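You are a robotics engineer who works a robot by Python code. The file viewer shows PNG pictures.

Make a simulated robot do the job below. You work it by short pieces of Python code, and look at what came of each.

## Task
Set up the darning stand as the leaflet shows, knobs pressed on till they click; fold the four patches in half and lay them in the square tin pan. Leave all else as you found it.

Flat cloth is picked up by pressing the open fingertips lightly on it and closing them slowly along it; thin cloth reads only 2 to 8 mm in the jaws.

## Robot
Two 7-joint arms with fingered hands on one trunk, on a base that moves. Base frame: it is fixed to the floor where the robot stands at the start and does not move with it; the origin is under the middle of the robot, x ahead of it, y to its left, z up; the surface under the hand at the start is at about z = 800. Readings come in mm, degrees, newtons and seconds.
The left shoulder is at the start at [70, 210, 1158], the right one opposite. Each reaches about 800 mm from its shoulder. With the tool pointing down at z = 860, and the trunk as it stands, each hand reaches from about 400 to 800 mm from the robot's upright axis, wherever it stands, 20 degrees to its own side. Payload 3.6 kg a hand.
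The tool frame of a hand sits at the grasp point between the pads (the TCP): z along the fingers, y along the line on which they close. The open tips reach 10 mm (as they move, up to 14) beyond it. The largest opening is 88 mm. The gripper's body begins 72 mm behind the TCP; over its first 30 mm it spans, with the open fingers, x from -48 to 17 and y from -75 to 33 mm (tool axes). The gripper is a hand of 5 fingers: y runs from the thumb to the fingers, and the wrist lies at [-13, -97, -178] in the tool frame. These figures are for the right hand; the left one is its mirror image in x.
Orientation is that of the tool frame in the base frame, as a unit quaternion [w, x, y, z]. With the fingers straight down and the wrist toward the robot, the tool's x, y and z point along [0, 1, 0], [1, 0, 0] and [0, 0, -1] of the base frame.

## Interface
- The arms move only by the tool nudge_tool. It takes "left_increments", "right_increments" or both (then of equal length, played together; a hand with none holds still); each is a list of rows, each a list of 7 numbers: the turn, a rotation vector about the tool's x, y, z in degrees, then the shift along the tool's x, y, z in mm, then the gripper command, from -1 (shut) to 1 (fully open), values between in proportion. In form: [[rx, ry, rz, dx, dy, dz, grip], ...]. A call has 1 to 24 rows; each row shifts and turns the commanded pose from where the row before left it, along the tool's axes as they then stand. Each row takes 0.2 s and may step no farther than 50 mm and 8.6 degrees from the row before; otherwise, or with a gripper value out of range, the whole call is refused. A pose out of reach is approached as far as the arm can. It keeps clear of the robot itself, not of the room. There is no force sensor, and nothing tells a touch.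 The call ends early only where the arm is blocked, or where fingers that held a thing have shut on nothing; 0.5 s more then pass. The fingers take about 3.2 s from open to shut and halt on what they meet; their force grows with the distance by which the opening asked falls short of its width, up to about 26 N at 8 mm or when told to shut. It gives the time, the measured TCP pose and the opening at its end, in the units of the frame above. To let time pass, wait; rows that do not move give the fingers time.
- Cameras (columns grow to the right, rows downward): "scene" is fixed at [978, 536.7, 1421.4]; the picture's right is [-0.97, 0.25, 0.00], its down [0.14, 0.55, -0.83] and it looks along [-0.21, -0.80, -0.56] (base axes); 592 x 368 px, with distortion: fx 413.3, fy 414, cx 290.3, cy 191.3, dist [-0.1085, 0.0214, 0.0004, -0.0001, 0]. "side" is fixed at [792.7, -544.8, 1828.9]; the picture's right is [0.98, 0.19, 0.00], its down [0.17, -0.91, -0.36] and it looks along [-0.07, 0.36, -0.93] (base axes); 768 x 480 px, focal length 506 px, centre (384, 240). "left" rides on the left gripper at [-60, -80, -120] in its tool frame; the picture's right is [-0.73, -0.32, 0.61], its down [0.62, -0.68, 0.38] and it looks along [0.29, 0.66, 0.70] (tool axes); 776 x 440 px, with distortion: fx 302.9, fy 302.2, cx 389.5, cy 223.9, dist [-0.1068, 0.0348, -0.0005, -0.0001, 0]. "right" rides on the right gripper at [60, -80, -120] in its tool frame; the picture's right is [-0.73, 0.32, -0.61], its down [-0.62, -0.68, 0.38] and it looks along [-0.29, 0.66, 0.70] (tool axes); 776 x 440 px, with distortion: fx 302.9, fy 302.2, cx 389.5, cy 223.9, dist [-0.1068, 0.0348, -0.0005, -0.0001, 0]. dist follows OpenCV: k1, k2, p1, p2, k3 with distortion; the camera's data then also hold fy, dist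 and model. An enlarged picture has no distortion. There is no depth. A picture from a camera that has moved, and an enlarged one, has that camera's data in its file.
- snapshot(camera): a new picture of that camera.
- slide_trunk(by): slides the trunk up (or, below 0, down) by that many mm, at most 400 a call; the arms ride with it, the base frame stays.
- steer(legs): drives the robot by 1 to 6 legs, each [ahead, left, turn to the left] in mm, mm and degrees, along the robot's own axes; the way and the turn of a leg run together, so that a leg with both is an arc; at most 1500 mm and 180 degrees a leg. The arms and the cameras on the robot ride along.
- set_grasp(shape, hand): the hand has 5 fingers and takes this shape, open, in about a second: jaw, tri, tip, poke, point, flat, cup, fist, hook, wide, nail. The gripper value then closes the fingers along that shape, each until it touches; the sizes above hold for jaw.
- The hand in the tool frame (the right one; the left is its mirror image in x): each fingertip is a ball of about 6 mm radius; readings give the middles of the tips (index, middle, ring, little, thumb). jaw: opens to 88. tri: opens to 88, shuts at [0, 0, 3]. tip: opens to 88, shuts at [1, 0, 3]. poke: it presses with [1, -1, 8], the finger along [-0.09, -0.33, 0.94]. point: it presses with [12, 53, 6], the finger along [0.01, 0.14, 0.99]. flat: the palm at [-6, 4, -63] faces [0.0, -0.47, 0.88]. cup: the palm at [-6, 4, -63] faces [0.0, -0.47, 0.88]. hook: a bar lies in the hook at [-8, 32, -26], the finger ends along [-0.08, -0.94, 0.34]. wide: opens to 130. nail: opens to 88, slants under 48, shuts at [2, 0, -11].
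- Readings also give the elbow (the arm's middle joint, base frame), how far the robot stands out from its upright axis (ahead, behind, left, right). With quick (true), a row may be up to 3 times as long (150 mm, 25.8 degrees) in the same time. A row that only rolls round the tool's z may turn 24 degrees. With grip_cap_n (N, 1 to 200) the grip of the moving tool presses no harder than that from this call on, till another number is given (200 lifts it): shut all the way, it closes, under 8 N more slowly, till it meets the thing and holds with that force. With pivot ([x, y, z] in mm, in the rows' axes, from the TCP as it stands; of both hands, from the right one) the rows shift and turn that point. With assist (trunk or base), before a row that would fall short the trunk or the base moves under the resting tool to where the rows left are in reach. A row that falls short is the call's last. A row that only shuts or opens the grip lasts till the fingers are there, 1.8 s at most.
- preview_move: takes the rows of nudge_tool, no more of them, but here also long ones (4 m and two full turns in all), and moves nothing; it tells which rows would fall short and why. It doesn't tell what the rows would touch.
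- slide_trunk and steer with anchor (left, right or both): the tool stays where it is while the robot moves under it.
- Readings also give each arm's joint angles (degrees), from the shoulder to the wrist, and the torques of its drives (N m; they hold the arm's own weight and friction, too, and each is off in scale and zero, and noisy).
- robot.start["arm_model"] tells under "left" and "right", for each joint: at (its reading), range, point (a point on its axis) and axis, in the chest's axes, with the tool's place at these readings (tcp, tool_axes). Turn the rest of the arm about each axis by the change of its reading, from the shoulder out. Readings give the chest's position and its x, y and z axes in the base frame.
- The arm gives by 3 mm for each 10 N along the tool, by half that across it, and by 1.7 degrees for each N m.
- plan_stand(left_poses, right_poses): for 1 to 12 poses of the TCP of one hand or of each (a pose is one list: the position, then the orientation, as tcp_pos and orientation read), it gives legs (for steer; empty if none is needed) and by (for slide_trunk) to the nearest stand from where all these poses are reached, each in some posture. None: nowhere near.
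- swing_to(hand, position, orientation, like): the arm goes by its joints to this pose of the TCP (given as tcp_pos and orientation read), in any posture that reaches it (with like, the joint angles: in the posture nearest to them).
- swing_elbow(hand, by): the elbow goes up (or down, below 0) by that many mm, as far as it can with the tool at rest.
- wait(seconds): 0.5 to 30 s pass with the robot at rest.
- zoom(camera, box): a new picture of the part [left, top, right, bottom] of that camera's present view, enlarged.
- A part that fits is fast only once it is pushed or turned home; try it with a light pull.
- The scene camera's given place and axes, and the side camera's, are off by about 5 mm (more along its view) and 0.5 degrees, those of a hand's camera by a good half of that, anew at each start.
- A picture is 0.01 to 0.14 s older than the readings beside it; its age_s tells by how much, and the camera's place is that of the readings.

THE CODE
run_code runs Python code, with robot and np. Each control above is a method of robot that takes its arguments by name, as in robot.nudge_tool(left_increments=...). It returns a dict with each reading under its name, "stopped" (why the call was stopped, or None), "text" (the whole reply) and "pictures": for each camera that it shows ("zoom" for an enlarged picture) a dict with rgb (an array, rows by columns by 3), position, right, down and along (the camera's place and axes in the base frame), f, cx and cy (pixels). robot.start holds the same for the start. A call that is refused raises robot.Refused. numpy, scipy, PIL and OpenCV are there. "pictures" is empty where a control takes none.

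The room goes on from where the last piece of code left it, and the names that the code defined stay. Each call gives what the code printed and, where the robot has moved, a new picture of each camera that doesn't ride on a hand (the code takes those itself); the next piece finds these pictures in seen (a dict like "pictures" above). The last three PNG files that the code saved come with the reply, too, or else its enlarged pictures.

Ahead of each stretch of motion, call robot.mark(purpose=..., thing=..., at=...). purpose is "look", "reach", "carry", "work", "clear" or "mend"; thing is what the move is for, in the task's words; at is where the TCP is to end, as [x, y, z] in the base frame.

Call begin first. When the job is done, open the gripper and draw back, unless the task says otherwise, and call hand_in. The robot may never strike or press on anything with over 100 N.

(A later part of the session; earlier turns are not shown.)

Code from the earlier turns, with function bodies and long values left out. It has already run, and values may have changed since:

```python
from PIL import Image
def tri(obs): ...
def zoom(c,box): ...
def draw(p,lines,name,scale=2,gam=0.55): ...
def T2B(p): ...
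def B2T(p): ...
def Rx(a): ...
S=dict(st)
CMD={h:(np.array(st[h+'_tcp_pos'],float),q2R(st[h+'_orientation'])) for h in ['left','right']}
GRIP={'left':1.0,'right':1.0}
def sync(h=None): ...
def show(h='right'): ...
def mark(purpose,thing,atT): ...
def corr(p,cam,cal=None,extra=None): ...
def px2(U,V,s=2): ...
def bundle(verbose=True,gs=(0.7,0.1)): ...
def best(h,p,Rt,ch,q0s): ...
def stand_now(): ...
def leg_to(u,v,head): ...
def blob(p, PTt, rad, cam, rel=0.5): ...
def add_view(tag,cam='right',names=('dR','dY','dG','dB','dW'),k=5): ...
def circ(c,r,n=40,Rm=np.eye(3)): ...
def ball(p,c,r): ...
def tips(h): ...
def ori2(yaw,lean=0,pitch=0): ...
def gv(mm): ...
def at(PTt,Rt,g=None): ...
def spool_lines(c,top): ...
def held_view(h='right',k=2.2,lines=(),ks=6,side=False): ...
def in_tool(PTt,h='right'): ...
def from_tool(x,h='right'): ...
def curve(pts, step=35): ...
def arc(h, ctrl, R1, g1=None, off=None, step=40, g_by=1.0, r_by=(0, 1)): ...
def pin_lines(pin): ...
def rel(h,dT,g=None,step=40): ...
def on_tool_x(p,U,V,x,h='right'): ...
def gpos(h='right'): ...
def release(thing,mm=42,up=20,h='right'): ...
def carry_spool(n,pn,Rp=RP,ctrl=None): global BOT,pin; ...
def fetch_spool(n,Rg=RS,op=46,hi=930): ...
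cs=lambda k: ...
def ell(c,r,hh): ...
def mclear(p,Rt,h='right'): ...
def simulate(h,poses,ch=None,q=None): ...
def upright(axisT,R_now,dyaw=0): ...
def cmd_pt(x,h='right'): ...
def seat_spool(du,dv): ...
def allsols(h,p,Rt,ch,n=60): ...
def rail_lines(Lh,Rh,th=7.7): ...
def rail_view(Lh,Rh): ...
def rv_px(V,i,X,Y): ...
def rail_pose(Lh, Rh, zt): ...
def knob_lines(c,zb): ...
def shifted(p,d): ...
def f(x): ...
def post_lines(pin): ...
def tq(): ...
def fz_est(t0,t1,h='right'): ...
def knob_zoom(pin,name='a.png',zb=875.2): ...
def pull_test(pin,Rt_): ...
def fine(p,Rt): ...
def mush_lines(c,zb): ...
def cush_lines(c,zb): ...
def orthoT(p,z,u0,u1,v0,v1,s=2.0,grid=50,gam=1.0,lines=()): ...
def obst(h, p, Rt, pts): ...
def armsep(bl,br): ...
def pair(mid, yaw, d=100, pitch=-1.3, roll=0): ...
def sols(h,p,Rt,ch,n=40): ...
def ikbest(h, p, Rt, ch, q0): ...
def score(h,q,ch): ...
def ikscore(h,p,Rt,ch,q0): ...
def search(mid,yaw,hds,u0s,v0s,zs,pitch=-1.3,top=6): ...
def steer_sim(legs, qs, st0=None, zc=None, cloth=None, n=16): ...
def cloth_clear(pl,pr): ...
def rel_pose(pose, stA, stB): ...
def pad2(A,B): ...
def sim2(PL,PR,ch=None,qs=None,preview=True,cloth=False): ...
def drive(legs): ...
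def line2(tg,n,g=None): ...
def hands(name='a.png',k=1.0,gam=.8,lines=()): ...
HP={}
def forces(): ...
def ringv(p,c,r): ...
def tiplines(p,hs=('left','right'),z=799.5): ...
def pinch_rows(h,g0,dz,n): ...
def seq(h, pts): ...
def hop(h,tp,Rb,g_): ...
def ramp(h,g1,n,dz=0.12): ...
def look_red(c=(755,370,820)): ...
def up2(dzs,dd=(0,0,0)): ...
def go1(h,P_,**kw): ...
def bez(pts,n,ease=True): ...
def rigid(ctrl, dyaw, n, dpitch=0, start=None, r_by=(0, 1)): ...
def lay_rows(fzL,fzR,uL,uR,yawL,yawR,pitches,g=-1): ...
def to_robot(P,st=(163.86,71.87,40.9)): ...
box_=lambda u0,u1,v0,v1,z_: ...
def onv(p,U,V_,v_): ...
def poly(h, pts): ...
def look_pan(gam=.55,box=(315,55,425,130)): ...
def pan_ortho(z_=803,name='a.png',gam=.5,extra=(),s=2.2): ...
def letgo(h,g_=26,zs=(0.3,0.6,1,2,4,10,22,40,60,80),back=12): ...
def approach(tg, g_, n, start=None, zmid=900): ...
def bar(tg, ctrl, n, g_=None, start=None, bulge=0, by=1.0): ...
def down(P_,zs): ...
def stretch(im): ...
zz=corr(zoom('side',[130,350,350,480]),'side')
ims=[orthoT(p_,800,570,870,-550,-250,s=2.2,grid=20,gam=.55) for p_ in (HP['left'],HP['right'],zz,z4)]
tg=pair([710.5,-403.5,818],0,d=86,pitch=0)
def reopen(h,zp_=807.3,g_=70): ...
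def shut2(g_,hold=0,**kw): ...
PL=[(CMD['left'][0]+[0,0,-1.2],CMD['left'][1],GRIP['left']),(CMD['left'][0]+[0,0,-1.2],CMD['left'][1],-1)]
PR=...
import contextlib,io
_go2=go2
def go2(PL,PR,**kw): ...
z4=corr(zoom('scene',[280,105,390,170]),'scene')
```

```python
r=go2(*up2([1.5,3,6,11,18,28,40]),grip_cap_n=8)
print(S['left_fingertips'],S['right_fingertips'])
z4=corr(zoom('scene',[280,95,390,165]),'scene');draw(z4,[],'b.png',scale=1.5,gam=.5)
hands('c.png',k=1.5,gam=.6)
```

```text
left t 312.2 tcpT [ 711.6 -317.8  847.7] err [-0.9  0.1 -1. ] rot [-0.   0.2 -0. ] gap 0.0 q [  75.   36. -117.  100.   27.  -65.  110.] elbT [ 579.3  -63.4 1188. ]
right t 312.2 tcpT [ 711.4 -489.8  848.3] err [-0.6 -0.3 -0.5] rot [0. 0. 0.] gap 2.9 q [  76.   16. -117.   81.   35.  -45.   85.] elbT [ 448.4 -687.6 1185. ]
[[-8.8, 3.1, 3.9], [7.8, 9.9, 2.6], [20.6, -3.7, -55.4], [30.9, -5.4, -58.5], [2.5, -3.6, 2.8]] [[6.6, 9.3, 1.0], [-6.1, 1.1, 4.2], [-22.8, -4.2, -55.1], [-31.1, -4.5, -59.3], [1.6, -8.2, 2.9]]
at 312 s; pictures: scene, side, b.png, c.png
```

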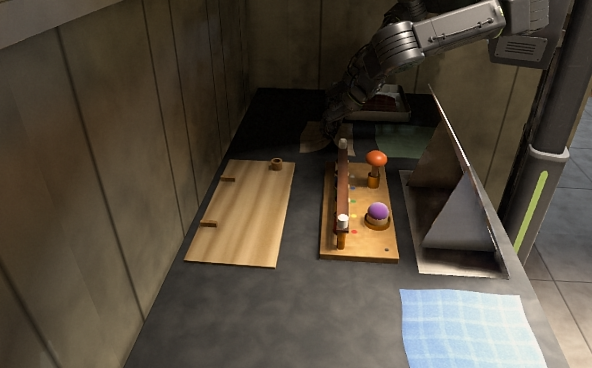

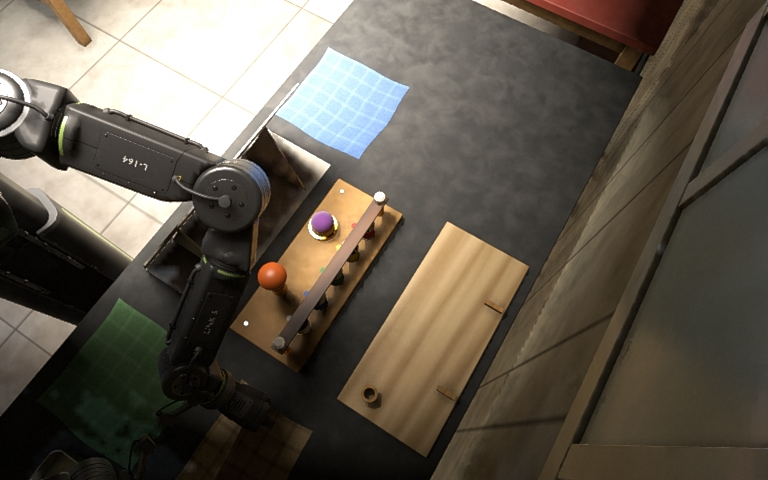

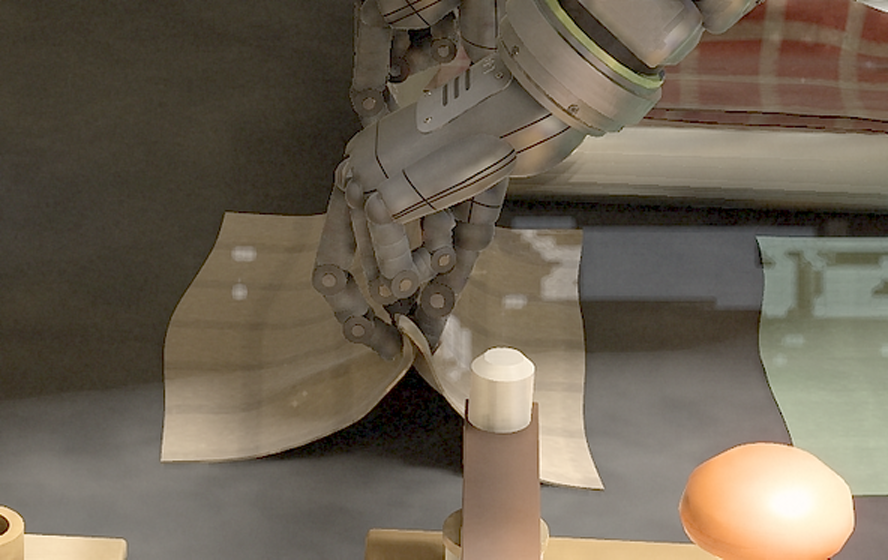

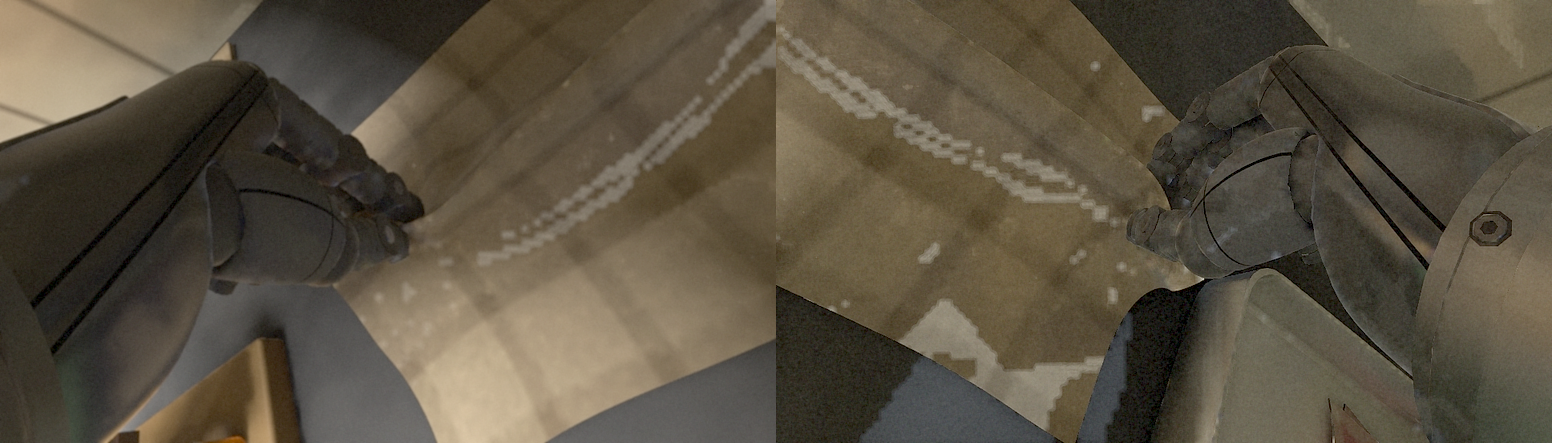

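```python
now=stand_now();stP=(183,-300,-57)
hovP=pair([581,-615,990],-90,d=85,pitch=12);pre={h:rel_pose(hovP[h],stP,now) for h in hovP}
print([B2T(pre[h][0]) for h in pre])
m0=B2T((CMD['left'][0]+CMD['right'][0])/2)
A_,B_=up2([18,40,64])
st={'left':A_[-1],'right':B_[-1]}
C_,D_=bar(pre,[m0+[0,0,135]],9,None,st)
PL,PR=A_+C_,B_+D_
qs=sim2(PL,PR,cloth=True);print(steer_sim([leg_to(*stP)],qs,cloth=True))
```

```text
[array([ 742.9, -253. ,  990. ]), array([ 616.1, -366.3,  990. ])]
12 rows err 0.0 sep -6 cloth 50
   left margin,easel,wall,stand [ 11.  85. 440.  66.] q [ 101.   53. -120.  100.   85.  -44.   16.] elbow [ 555.   19. 1292.]
   right margin,easel,wall,stand [  1. 144.  84. 139.] q [ 100.   -4. -115.   94.   79.  -80.  134.] elbow [ 490. -584. 1309.]
every row is in reach
left fingertips at the last pose, as now bent (base frame): [[596.0, -505.0, 985.0], [615.0, -506.0, 984.0], [626.0, -499.0, 1044.0], [636.0, -496.0, 1048.0], [605.0, -496.0, 987.0]]
right fingertips at the last pose, as now bent (base frame): [[455.0, -566.0, 987.0], [440.0, -563.0, 985.0], [427.0, -575.0, 1044.0], [419.0, -579.0, 1048.0], [444.0, -552.0, 989.0]]
({'left': [160.0, 153.0, 82.0], 'right': [159.0, 92.0, 159.0]}, 75, 'umax', 183, array([ 183., -300.,  -57.]))
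at 312 s; pictures: scene, side
```

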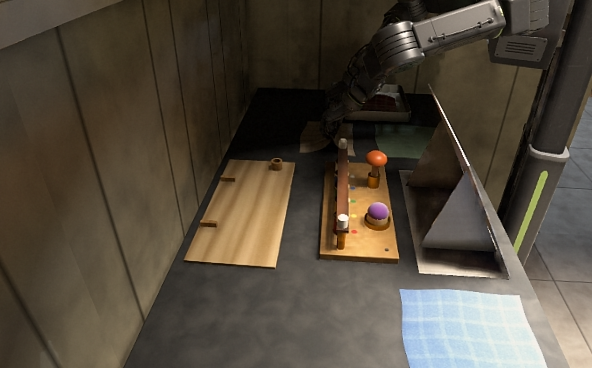

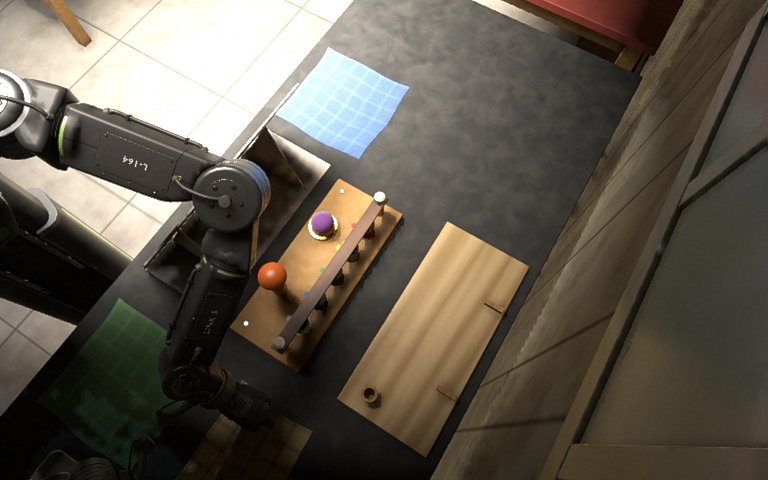

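```python
mark('carry','brown patch',[496,-705,822])
r=go2(PL,PR,grip_cap_n=8)
q2={h:np.array(S[h+'_joint angles'],float) for h in ('left','right')}
chk=steer_sim([leg_to(*stP)],q2,cloth=True);print(chk)
if not r.get('stopped') and chk[0]['right'][1]>40:
    drive([leg_to(*stP)]);GRIP['left']=GRIP['right']=-1;show('left');show('right')
zp=look_pan(box=(315,35,425,125))
```

```text
left t 315.2 tcpT [ 742.3 -252.1  989.6] err [-0.5  0.8 -0.4] rot [-0.2  0.2 -0.3] gap 0.0 q [ 101.   53. -120.  101.   86.  -43.   16.] elbT [ 550.8   19.9 1294. ]
right t 315.2 tcpT [ 615.1 -365.9  989.5] err [-1.   0.4 -0.5] rot [-0.1  0.2 -0.1] gap 2.9 q [  99.   -4. -114.   95.   78.  -82.  134.] elbT [ 487.6 -588.2 1304. ]
({'left': [160.0, 155.0, 82.0], 'right': [156.0, 90.0, 158.0]}, 73, 'umax', 183, array([ 183., -300.,  -57.]))
stand [ 179.2 -296.4  -57.3] chest z 1268.5
left t 318.6 tcpT [ 662.4 -612.7  989.3] err [0. 0. 0.] rot [0. 0. 0.] gap 0.0 q [ 101.   53. -120.  100.   86.  -44.   16.] elbT [ 701.  -282.5 1294. ]
right t 318.6 tcpT [ 492.  -612.8  989.4] err [0. 0. 0.] rot [0. 0. 0.] gap 2.9 q [  99.   -4. -114.   95.   78.  -82.  134.] elbT [ 248.6 -693.8 1304. ]
at 319 s; pictures: scene, side, a.png, b.png
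```

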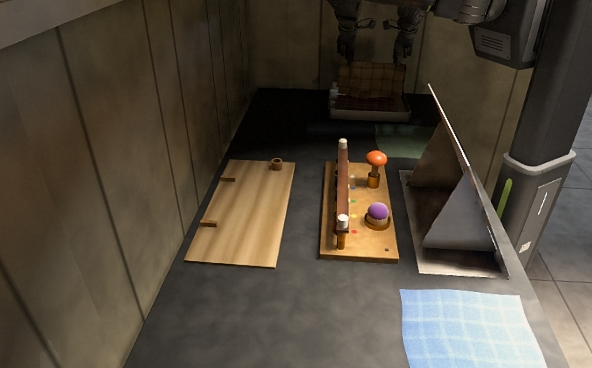

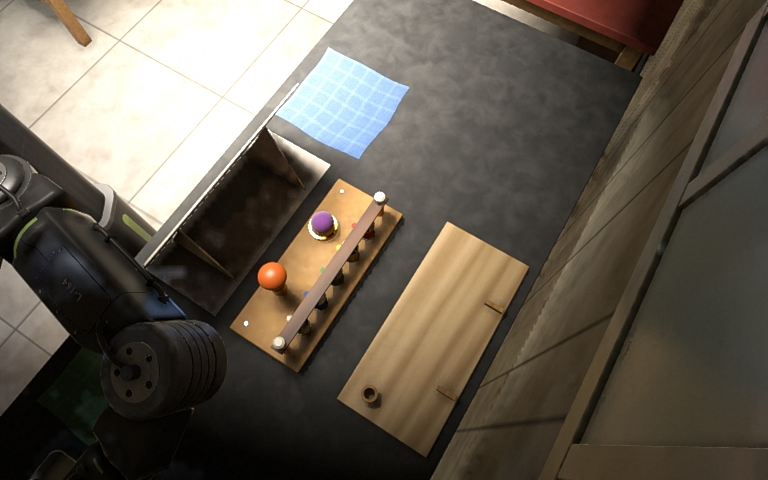

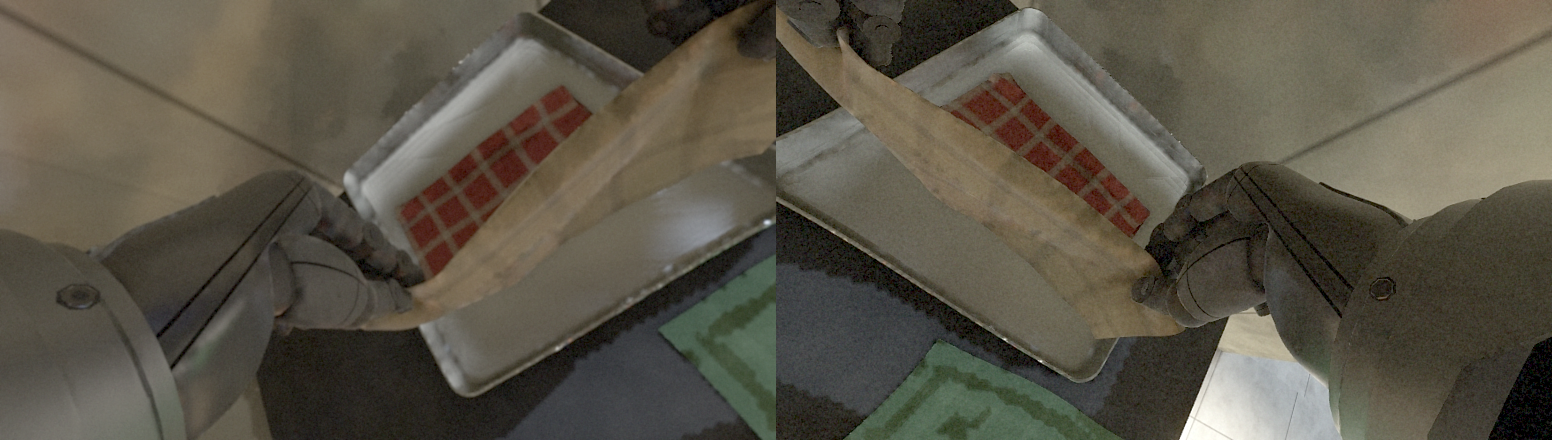

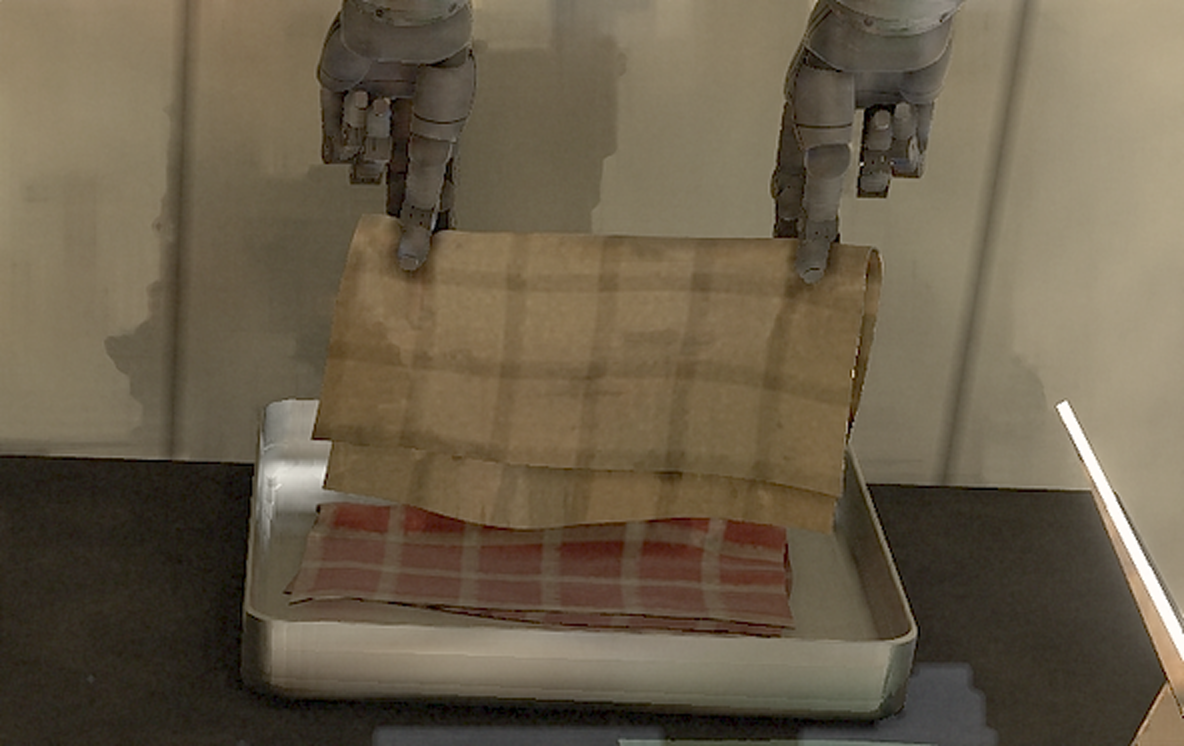

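```python
for nm,U,V_,v_ in [('top L',313,438,-600),('top mid',590,468,-603),('top R',840,496,-598),('bottom L',322,488,-612),('bottom mid',570,528,-612),('bottom R',832,531,-612),('crest',600,234,-615)]:
    print(nm,onv(zp,*px2(U,V_,2),v_))
X,res_=tri([(zp,*px2(840,496,2)),(HP['right'],1096-776,337)]);print('top R',B2T(X),res_)
```

```text
top L [ 701.4 -600.   903.3]
top mid [ 576.3 -603.   892. ]
top R [ 465.  -598.   884.3]
bottom L [ 695.8 -612.   875.5]
bottom mid [ 581.5 -612.   860.1]
bottom R [ 463.8 -612.   862.5]
crest [ 581.7 -615.   993.3]
top R [ 470.2 -581.7  889.6] [2.4, 2.4]
at 319 s; pictures: none, as the robot has not moved
```

```python
PL=poly('left',[(663,-613,972,-90,12,1),(664,-613,942,-90,12,1),(664,-616,927,-90,12,2),(664,-621,911,-90,12,2),(664,-626,896,-90,12,2)])
PR=poly('right',[(493,-613,972,-90,12,1),(494,-613,944,-90,13,1),(494,-616,931,-90,14,2),(494,-622,916,-90,14,2),(494,-628,902,-90,14,2)])
_=sim2(PL,PR)
r=go2(PL,PR,grip_cap_n=8)
zp=look_pan();pan_ortho(804,'c.png')
```

```text
8 rows err 0.0 sep -6 cloth 
   left margin,easel,wall,stand [ 25. 153. 144. 288.] q [  89.   45. -122.   89.   81.  -33.   17.] elbow [ 695. -323. 1249.]
   right margin,easel,wall,stand [  1. 306.  96. 357.] q [  89.   -5. -121.   85.   72.  -73.  132.] elbow [ 258. -690. 1249.]
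every row is in reach
left fingertips at the last pose, as now bent (base frame): [[388.0, -820.0, 892.0], [402.0, -833.0, 891.0], [414.0, -836.0, 951.0], [424.0, -839.0, 955.0], [400.0, -819.0, 894.0]]
right fingertips at the last pose, as now bent (base frame): [[242.0, -773.0, 899.0], [233.0, -760.0, 898.0], [214.0, -763.0, 956.0], [205.0, -761.0, 960.0], [243.0, -756.0, 902.0]]
left t 321.6 tcpT [ 663.7 -625.9  896. ] err [-0.3  0.1  0. ] rot [ 0.  -0.1 -0.1] gap 0.0 q [  90.   46. -123.   90.   80.  -33.   18.] elbT [ 693.1 -320.8 1251. ]
right t 321.6 tcpT [ 494.3 -627.7  901.6] err [ 0.3  0.3 -0.4] rot [ 0.1 -0.2 -0. ] gap 2.9 q [  82.   -2. -112.   86.   63.  -81.  129.] elbT [ 239.6 -698.4 1214. ]
at 322 s; pictures: scene, side, a.png, b.png, c.png
```

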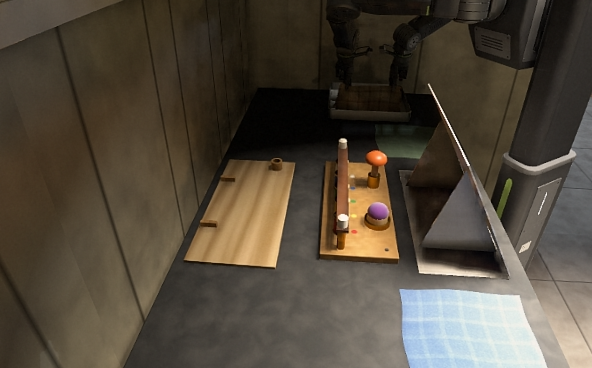

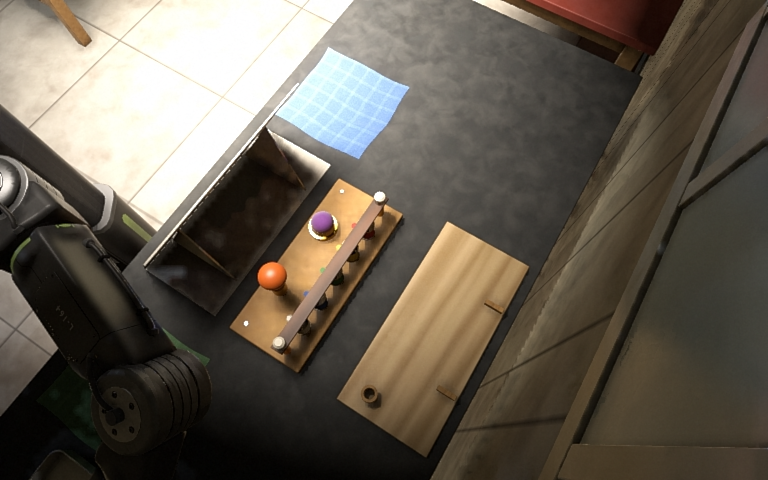

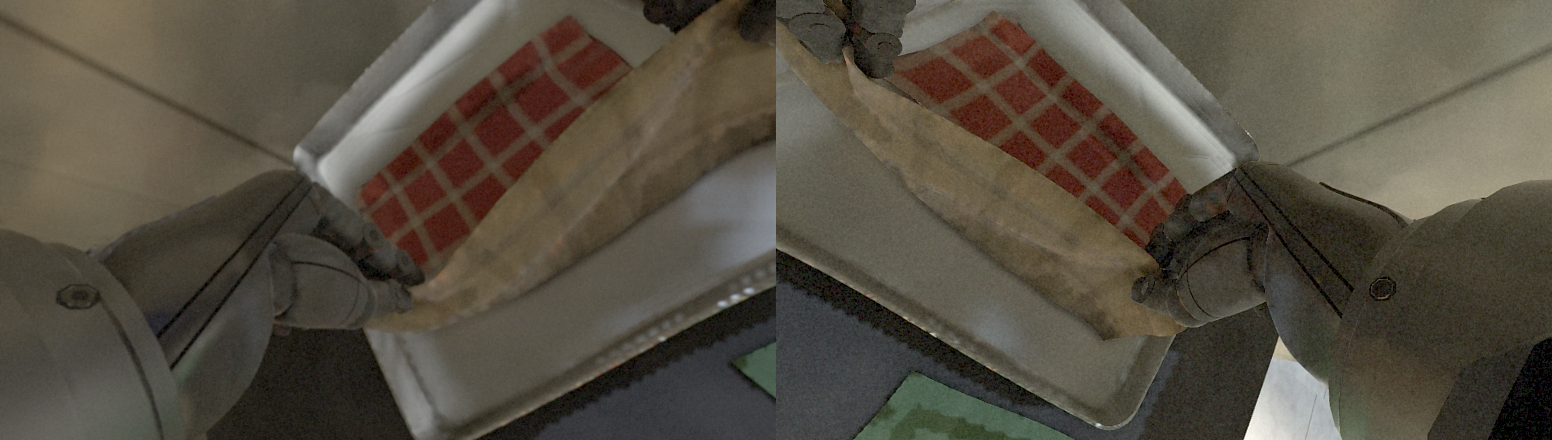

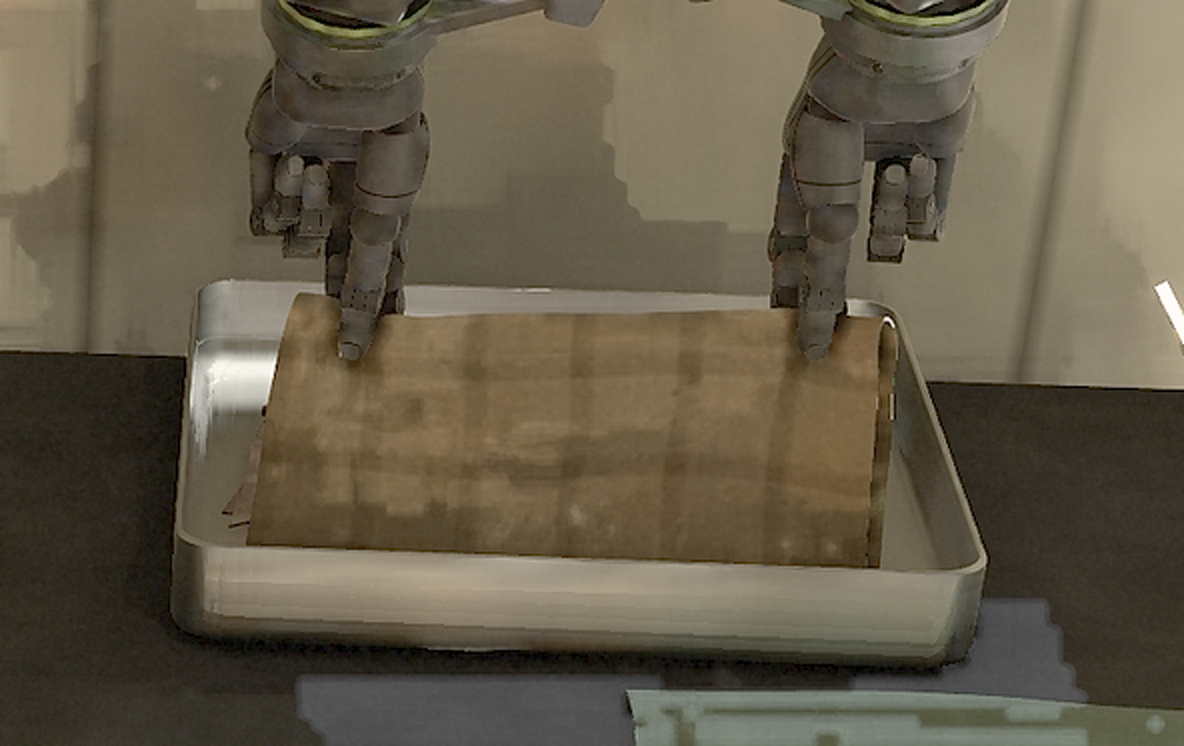

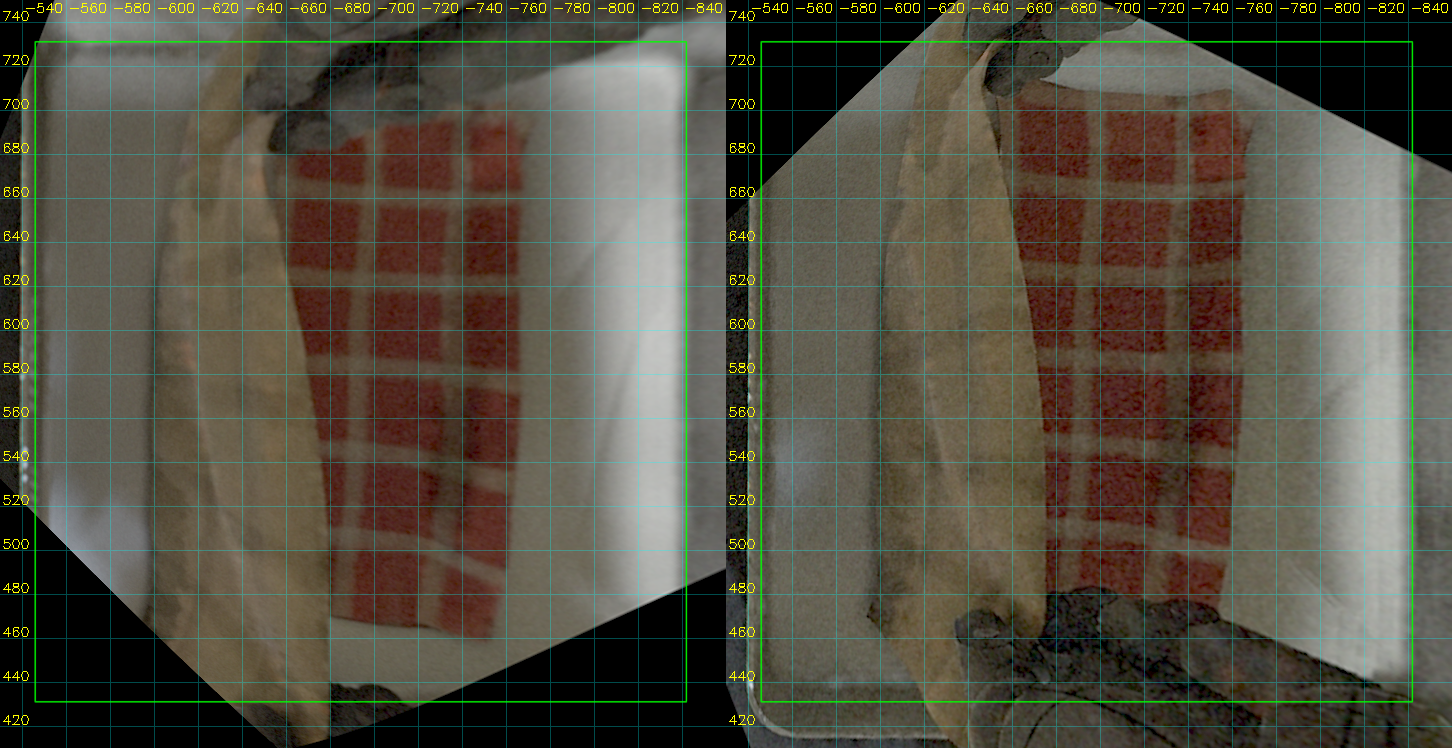

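```python
PL=poly('left',[(664,-648,876,-90,13,2),(664,-672,853,-90,14,3),(664,-693,833,-90,15,3),(664,-701,825,-90,15,2)])
PR=poly('right',[(494,-650,881,-90,15,2),(494,-674,857,-90,16,3),(494,-695,835,-90,17,3),(494,-703,825,-90,17,2)])
_=sim2(PL,PR)
r=go2(PL,PR,grip_cap_n=8)
zp=look_pan();pan_ortho(808,'c.png')
```

```text
10 rows err 0.0 sep -6 cloth 
   left margin,easel,wall,stand [ 25. 142.  70. 267.] q [  75.   25. -115.   55.   98.  -34.   -3.] elbow [ 639. -410. 1180.]
   right margin,easel,wall,stand [  2. 329.  66. 373.] q [  73.   -1. -115.   65.   63.  -67.  113.] elbow [ 230. -694. 1170.]
every row is in reach
left fingertips at the last pose, as now bent (base frame): [[362.0, -890.0, 821.0], [375.0, -902.0, 820.0], [387.0, -908.0, 879.0], [396.0, -912.0, 884.0], [374.0, -889.0, 823.0]]
right fingertips at the last pose, as now bent (base frame): [[215.0, -843.0, 821.0], [206.0, -830.0, 821.0], [187.0, -836.0, 879.0], [178.0, -834.0, 882.0], [216.0, -826.0, 825.0]]
left t 324.1 tcpT [ 663.4 -702.1  825.2] err [-0.6 -1.1  0.2] rot [ 0.2  0.  -0.2] gap 0.0 q [  75.   26. -114.   56.   97.  -35.   -2.] elbT [ 638.4 -407.9 1181. ]
right t 324.1 tcpT [ 494.1 -702.8  825. ] err [0.1 0.2 0. ] rot [-0.1 -0.2  0.1] gap 2.9 q [  74.   -0. -116.   66.   63.  -67.  114.] elbT [ 227.4 -694.5 1172. ]
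at 324 s; pictures: scene, side, a.png, b.png, c.png
```

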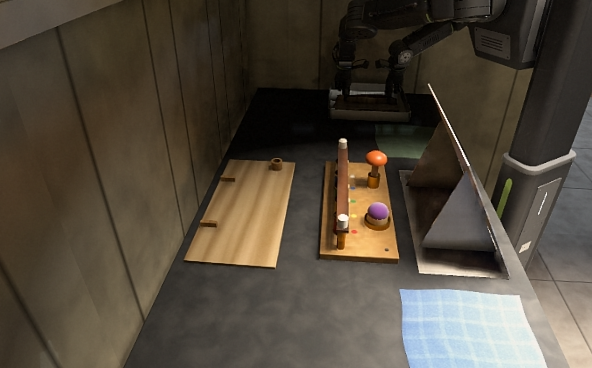

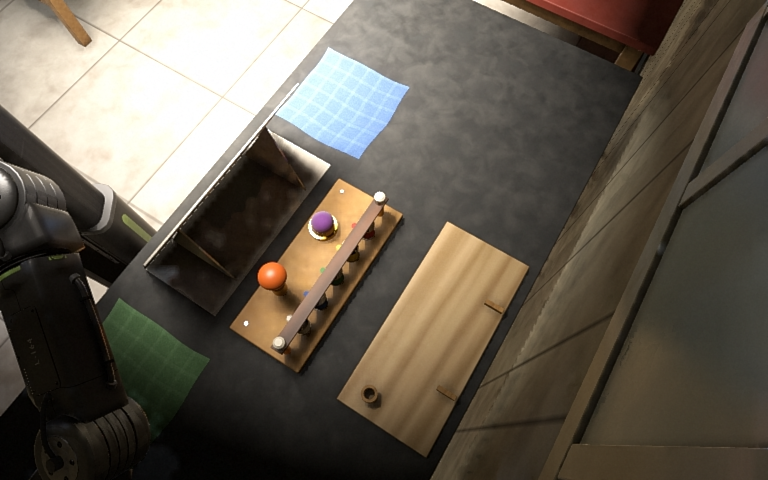

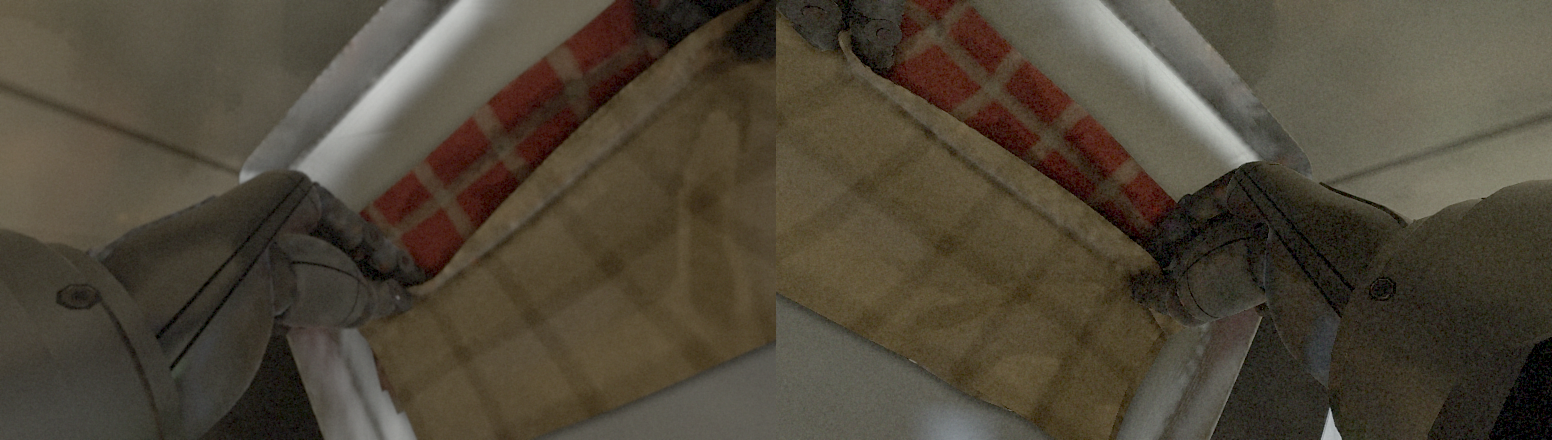

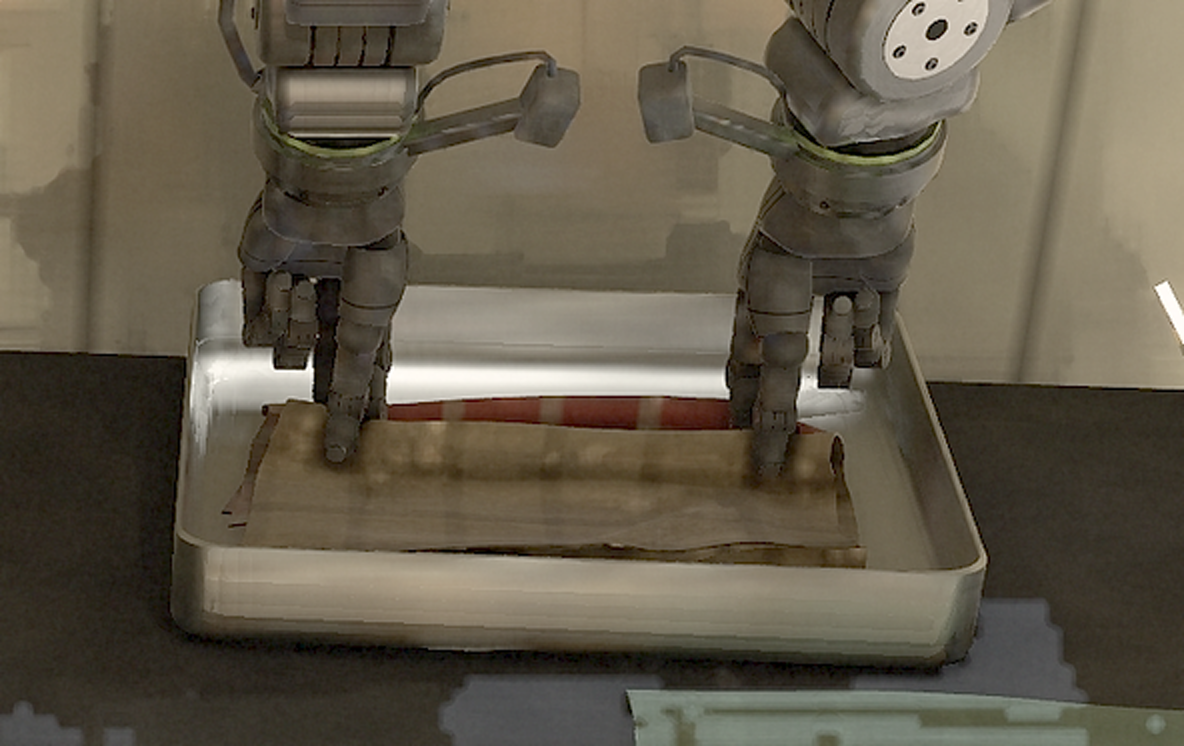

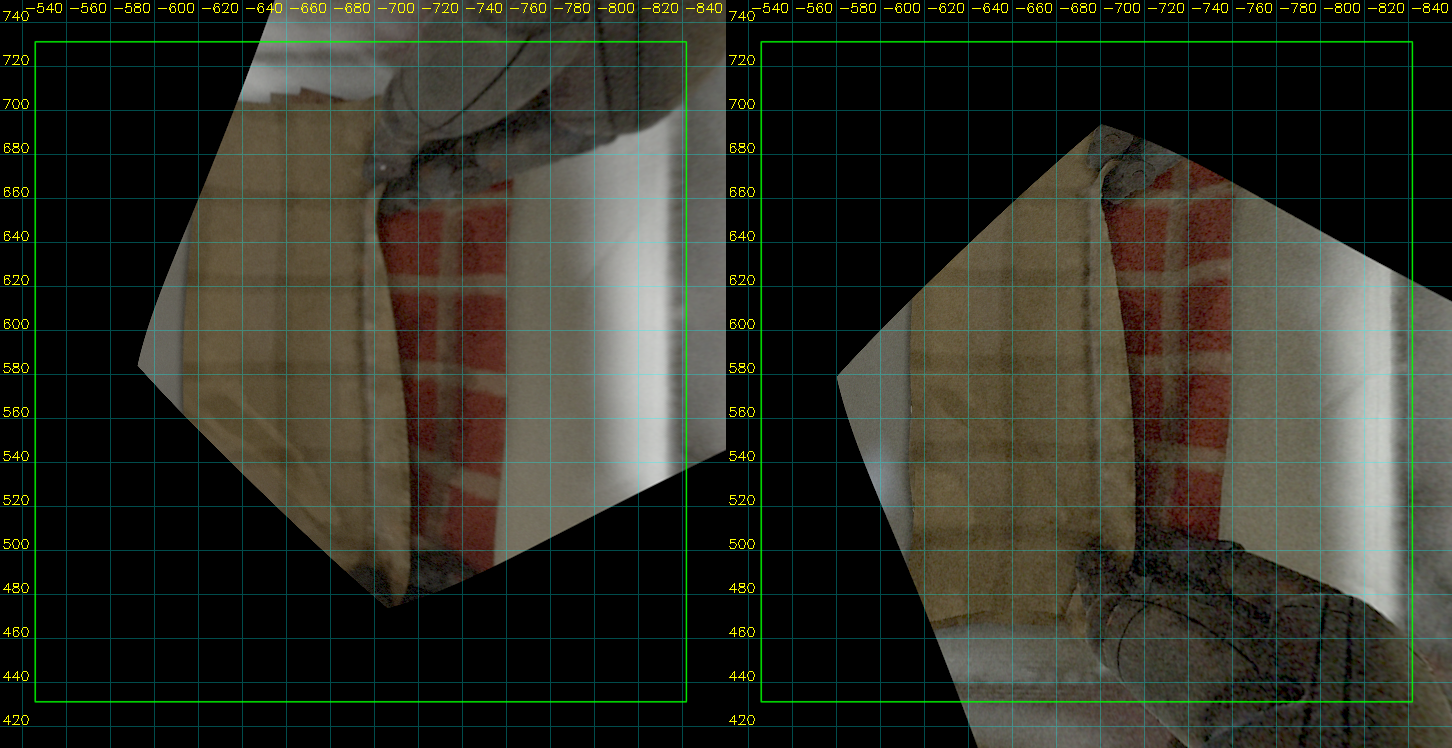

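```python
za=corr(zoom('scene',[365,92,410,120]),'scene');draw(za,[],'a.png',scale=2,gam=.45)
zb_=corr(zoom('right',[0,250,440,440]),'right');draw(zb_,[],'b.png',scale=2,gam=.5)
zc=corr(zoom('side',[0,400,128,480]),'side');draw(zc,[],'c.png',scale=1.5,gam=.45)
```

```text
at 324 s; pictures: a.png, b.png, c.png
```

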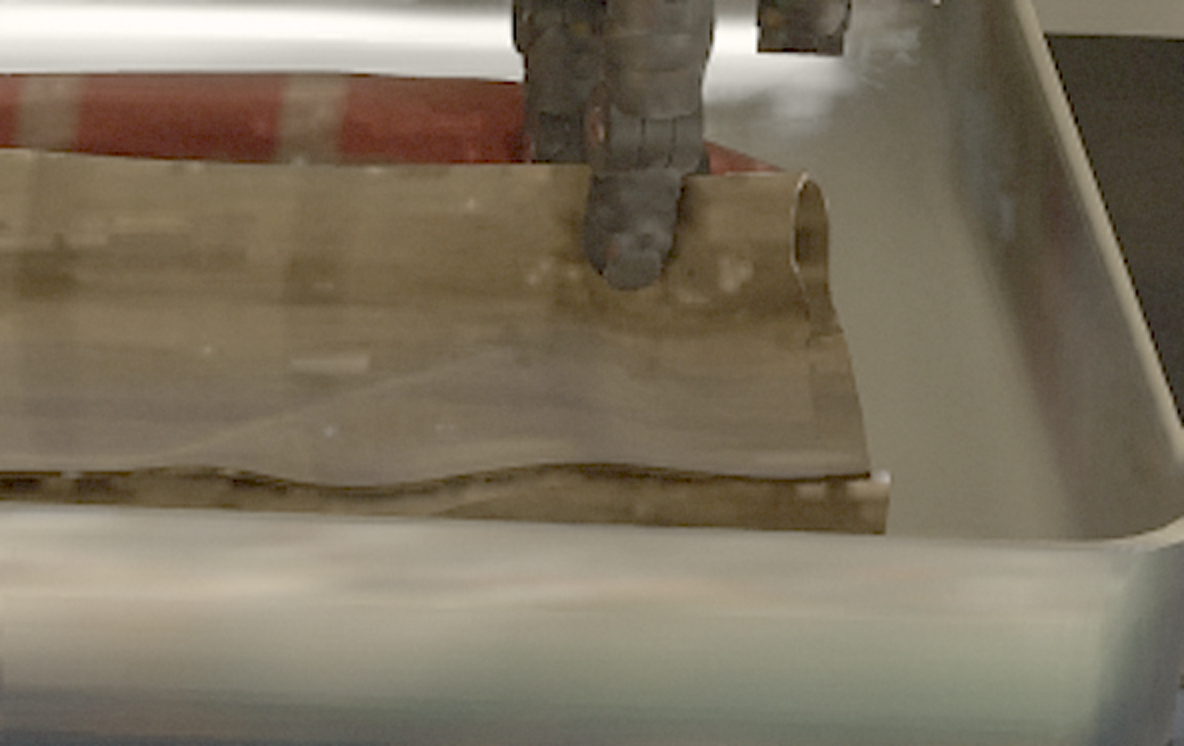

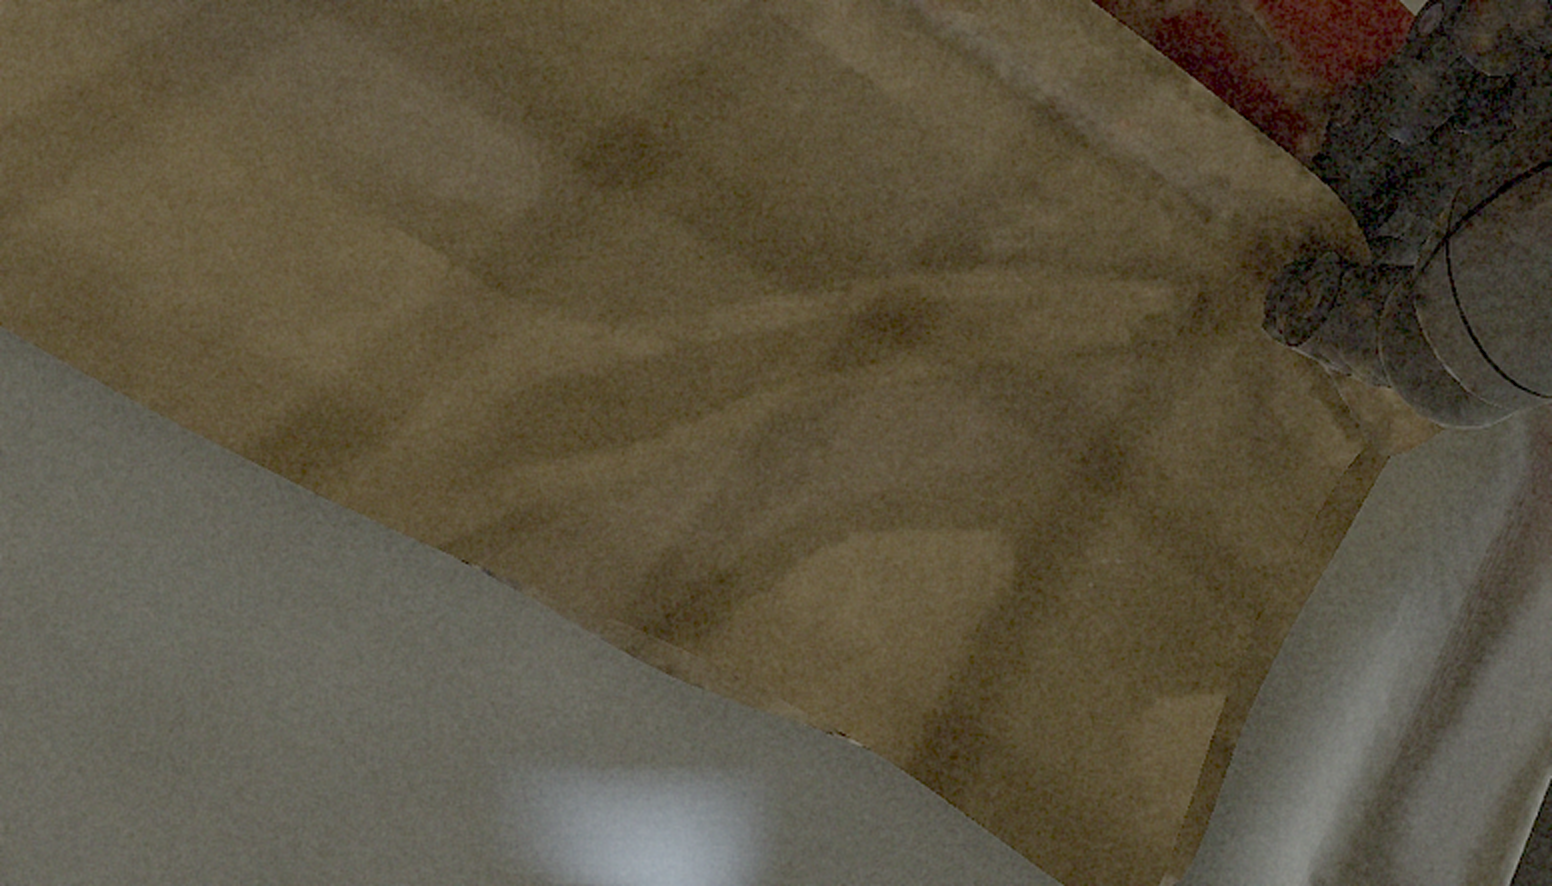

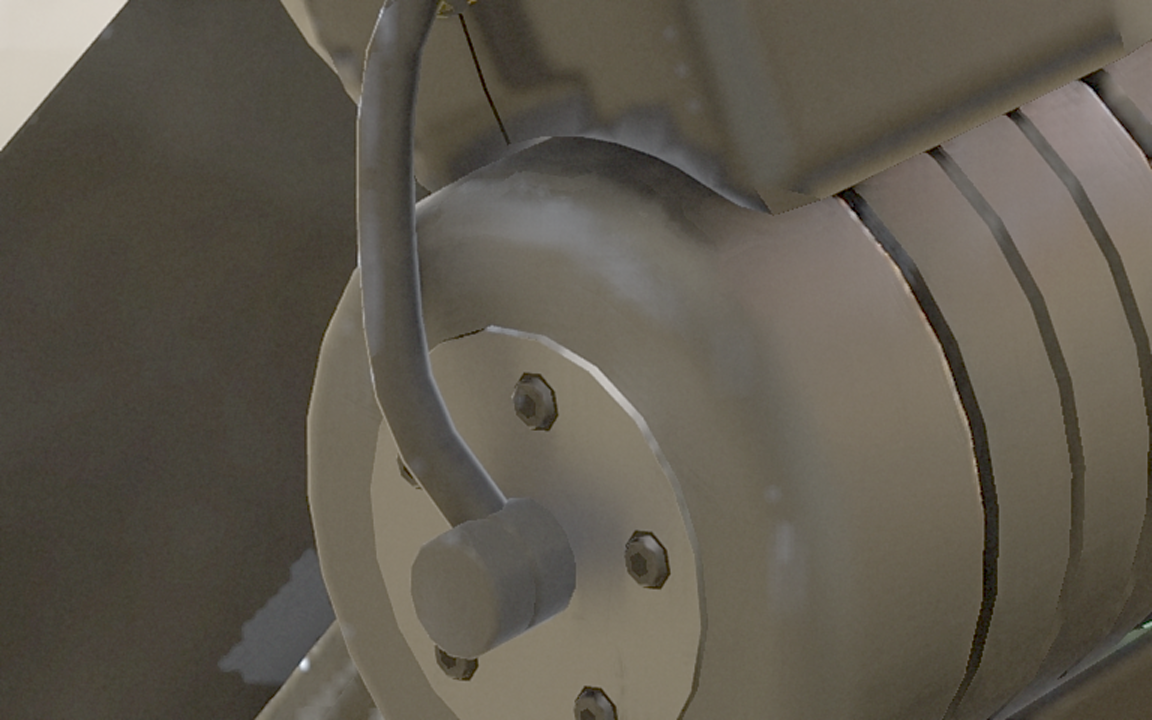

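```python
mark('mend','brown patch',[494,-632,901])
PL=poly('left',[(664,-680,855,-90,14,2),(664,-645,900,-90,12,2),(664,-612,932,-90,10,2),(664,-596,936,-90,8,1),(664,-595,926,-90,8,1),(664,-600,918,-90,8,1),(664,-630,913,-90,10,4)])
PR=poly('right',[(494,-682,858,-90,16,2),(494,-646,905,-90,15,2),(494,-612,940,-90,14,2),(494,-596,945,-90,14,1),(494,-595,935,-90,14,1),(494,-600,927,-90,14,1),(494,-630,923,-90,14,4)])
_=sim2(PL,PR)
r=go2(PL,PR,grip_cap_n=8)
zp=look_pan();pan_ortho(804,'c.png')
```

```text
13 rows err 0.0 sep -5 cloth 
   left margin,easel,wall,stand [ 24. 144.  80. 271.] q [  91.   47. -122.   92.   80.  -33.   18.] elbow [ 698. -315. 1256.]
   right margin,easel,wall,stand [  1. 290.  77. 339.] q [  90.   -4. -118.   87.   72.  -76.  131.] elbow [ 251. -698. 1254.]
every row is in reach
left fingertips at the last pose, as now bent (base frame): [[387.0, -824.0, 909.0], [400.0, -837.0, 909.0], [413.0, -838.0, 968.0], [423.0, -841.0, 973.0], [399.0, -823.0, 911.0]]
right fingertips at the last pose, as now bent (base frame): [[241.0, -775.0, 920.0], [232.0, -762.0, 919.0], [214.0, -765.0, 977.0], [205.0, -763.0, 981.0], [242.0, -757.0, 923.0]]
left t 327.7 tcpT [ 662.9 -631.   913.8] err [-1.1 -1.   0.8] rot [-0.1 -0.2 -0. ] gap 0.0 q [  91.   47. -122.   92.   79.  -33.   19.] elbT [ 694.7 -313.8 1258. ]
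right t 327.7 tcpT [ 493.8 -630.1  922.8] err [-0.2 -0.1 -0.2] rot [0. 0. 0.] gap 2.9 q [  86.   -2. -113.   88.   67.  -81.  129.] elbT [ 239.8 -701.6 1235. ]
at 328 s; pictures: scene, side, a.png, b.png, c.png
```

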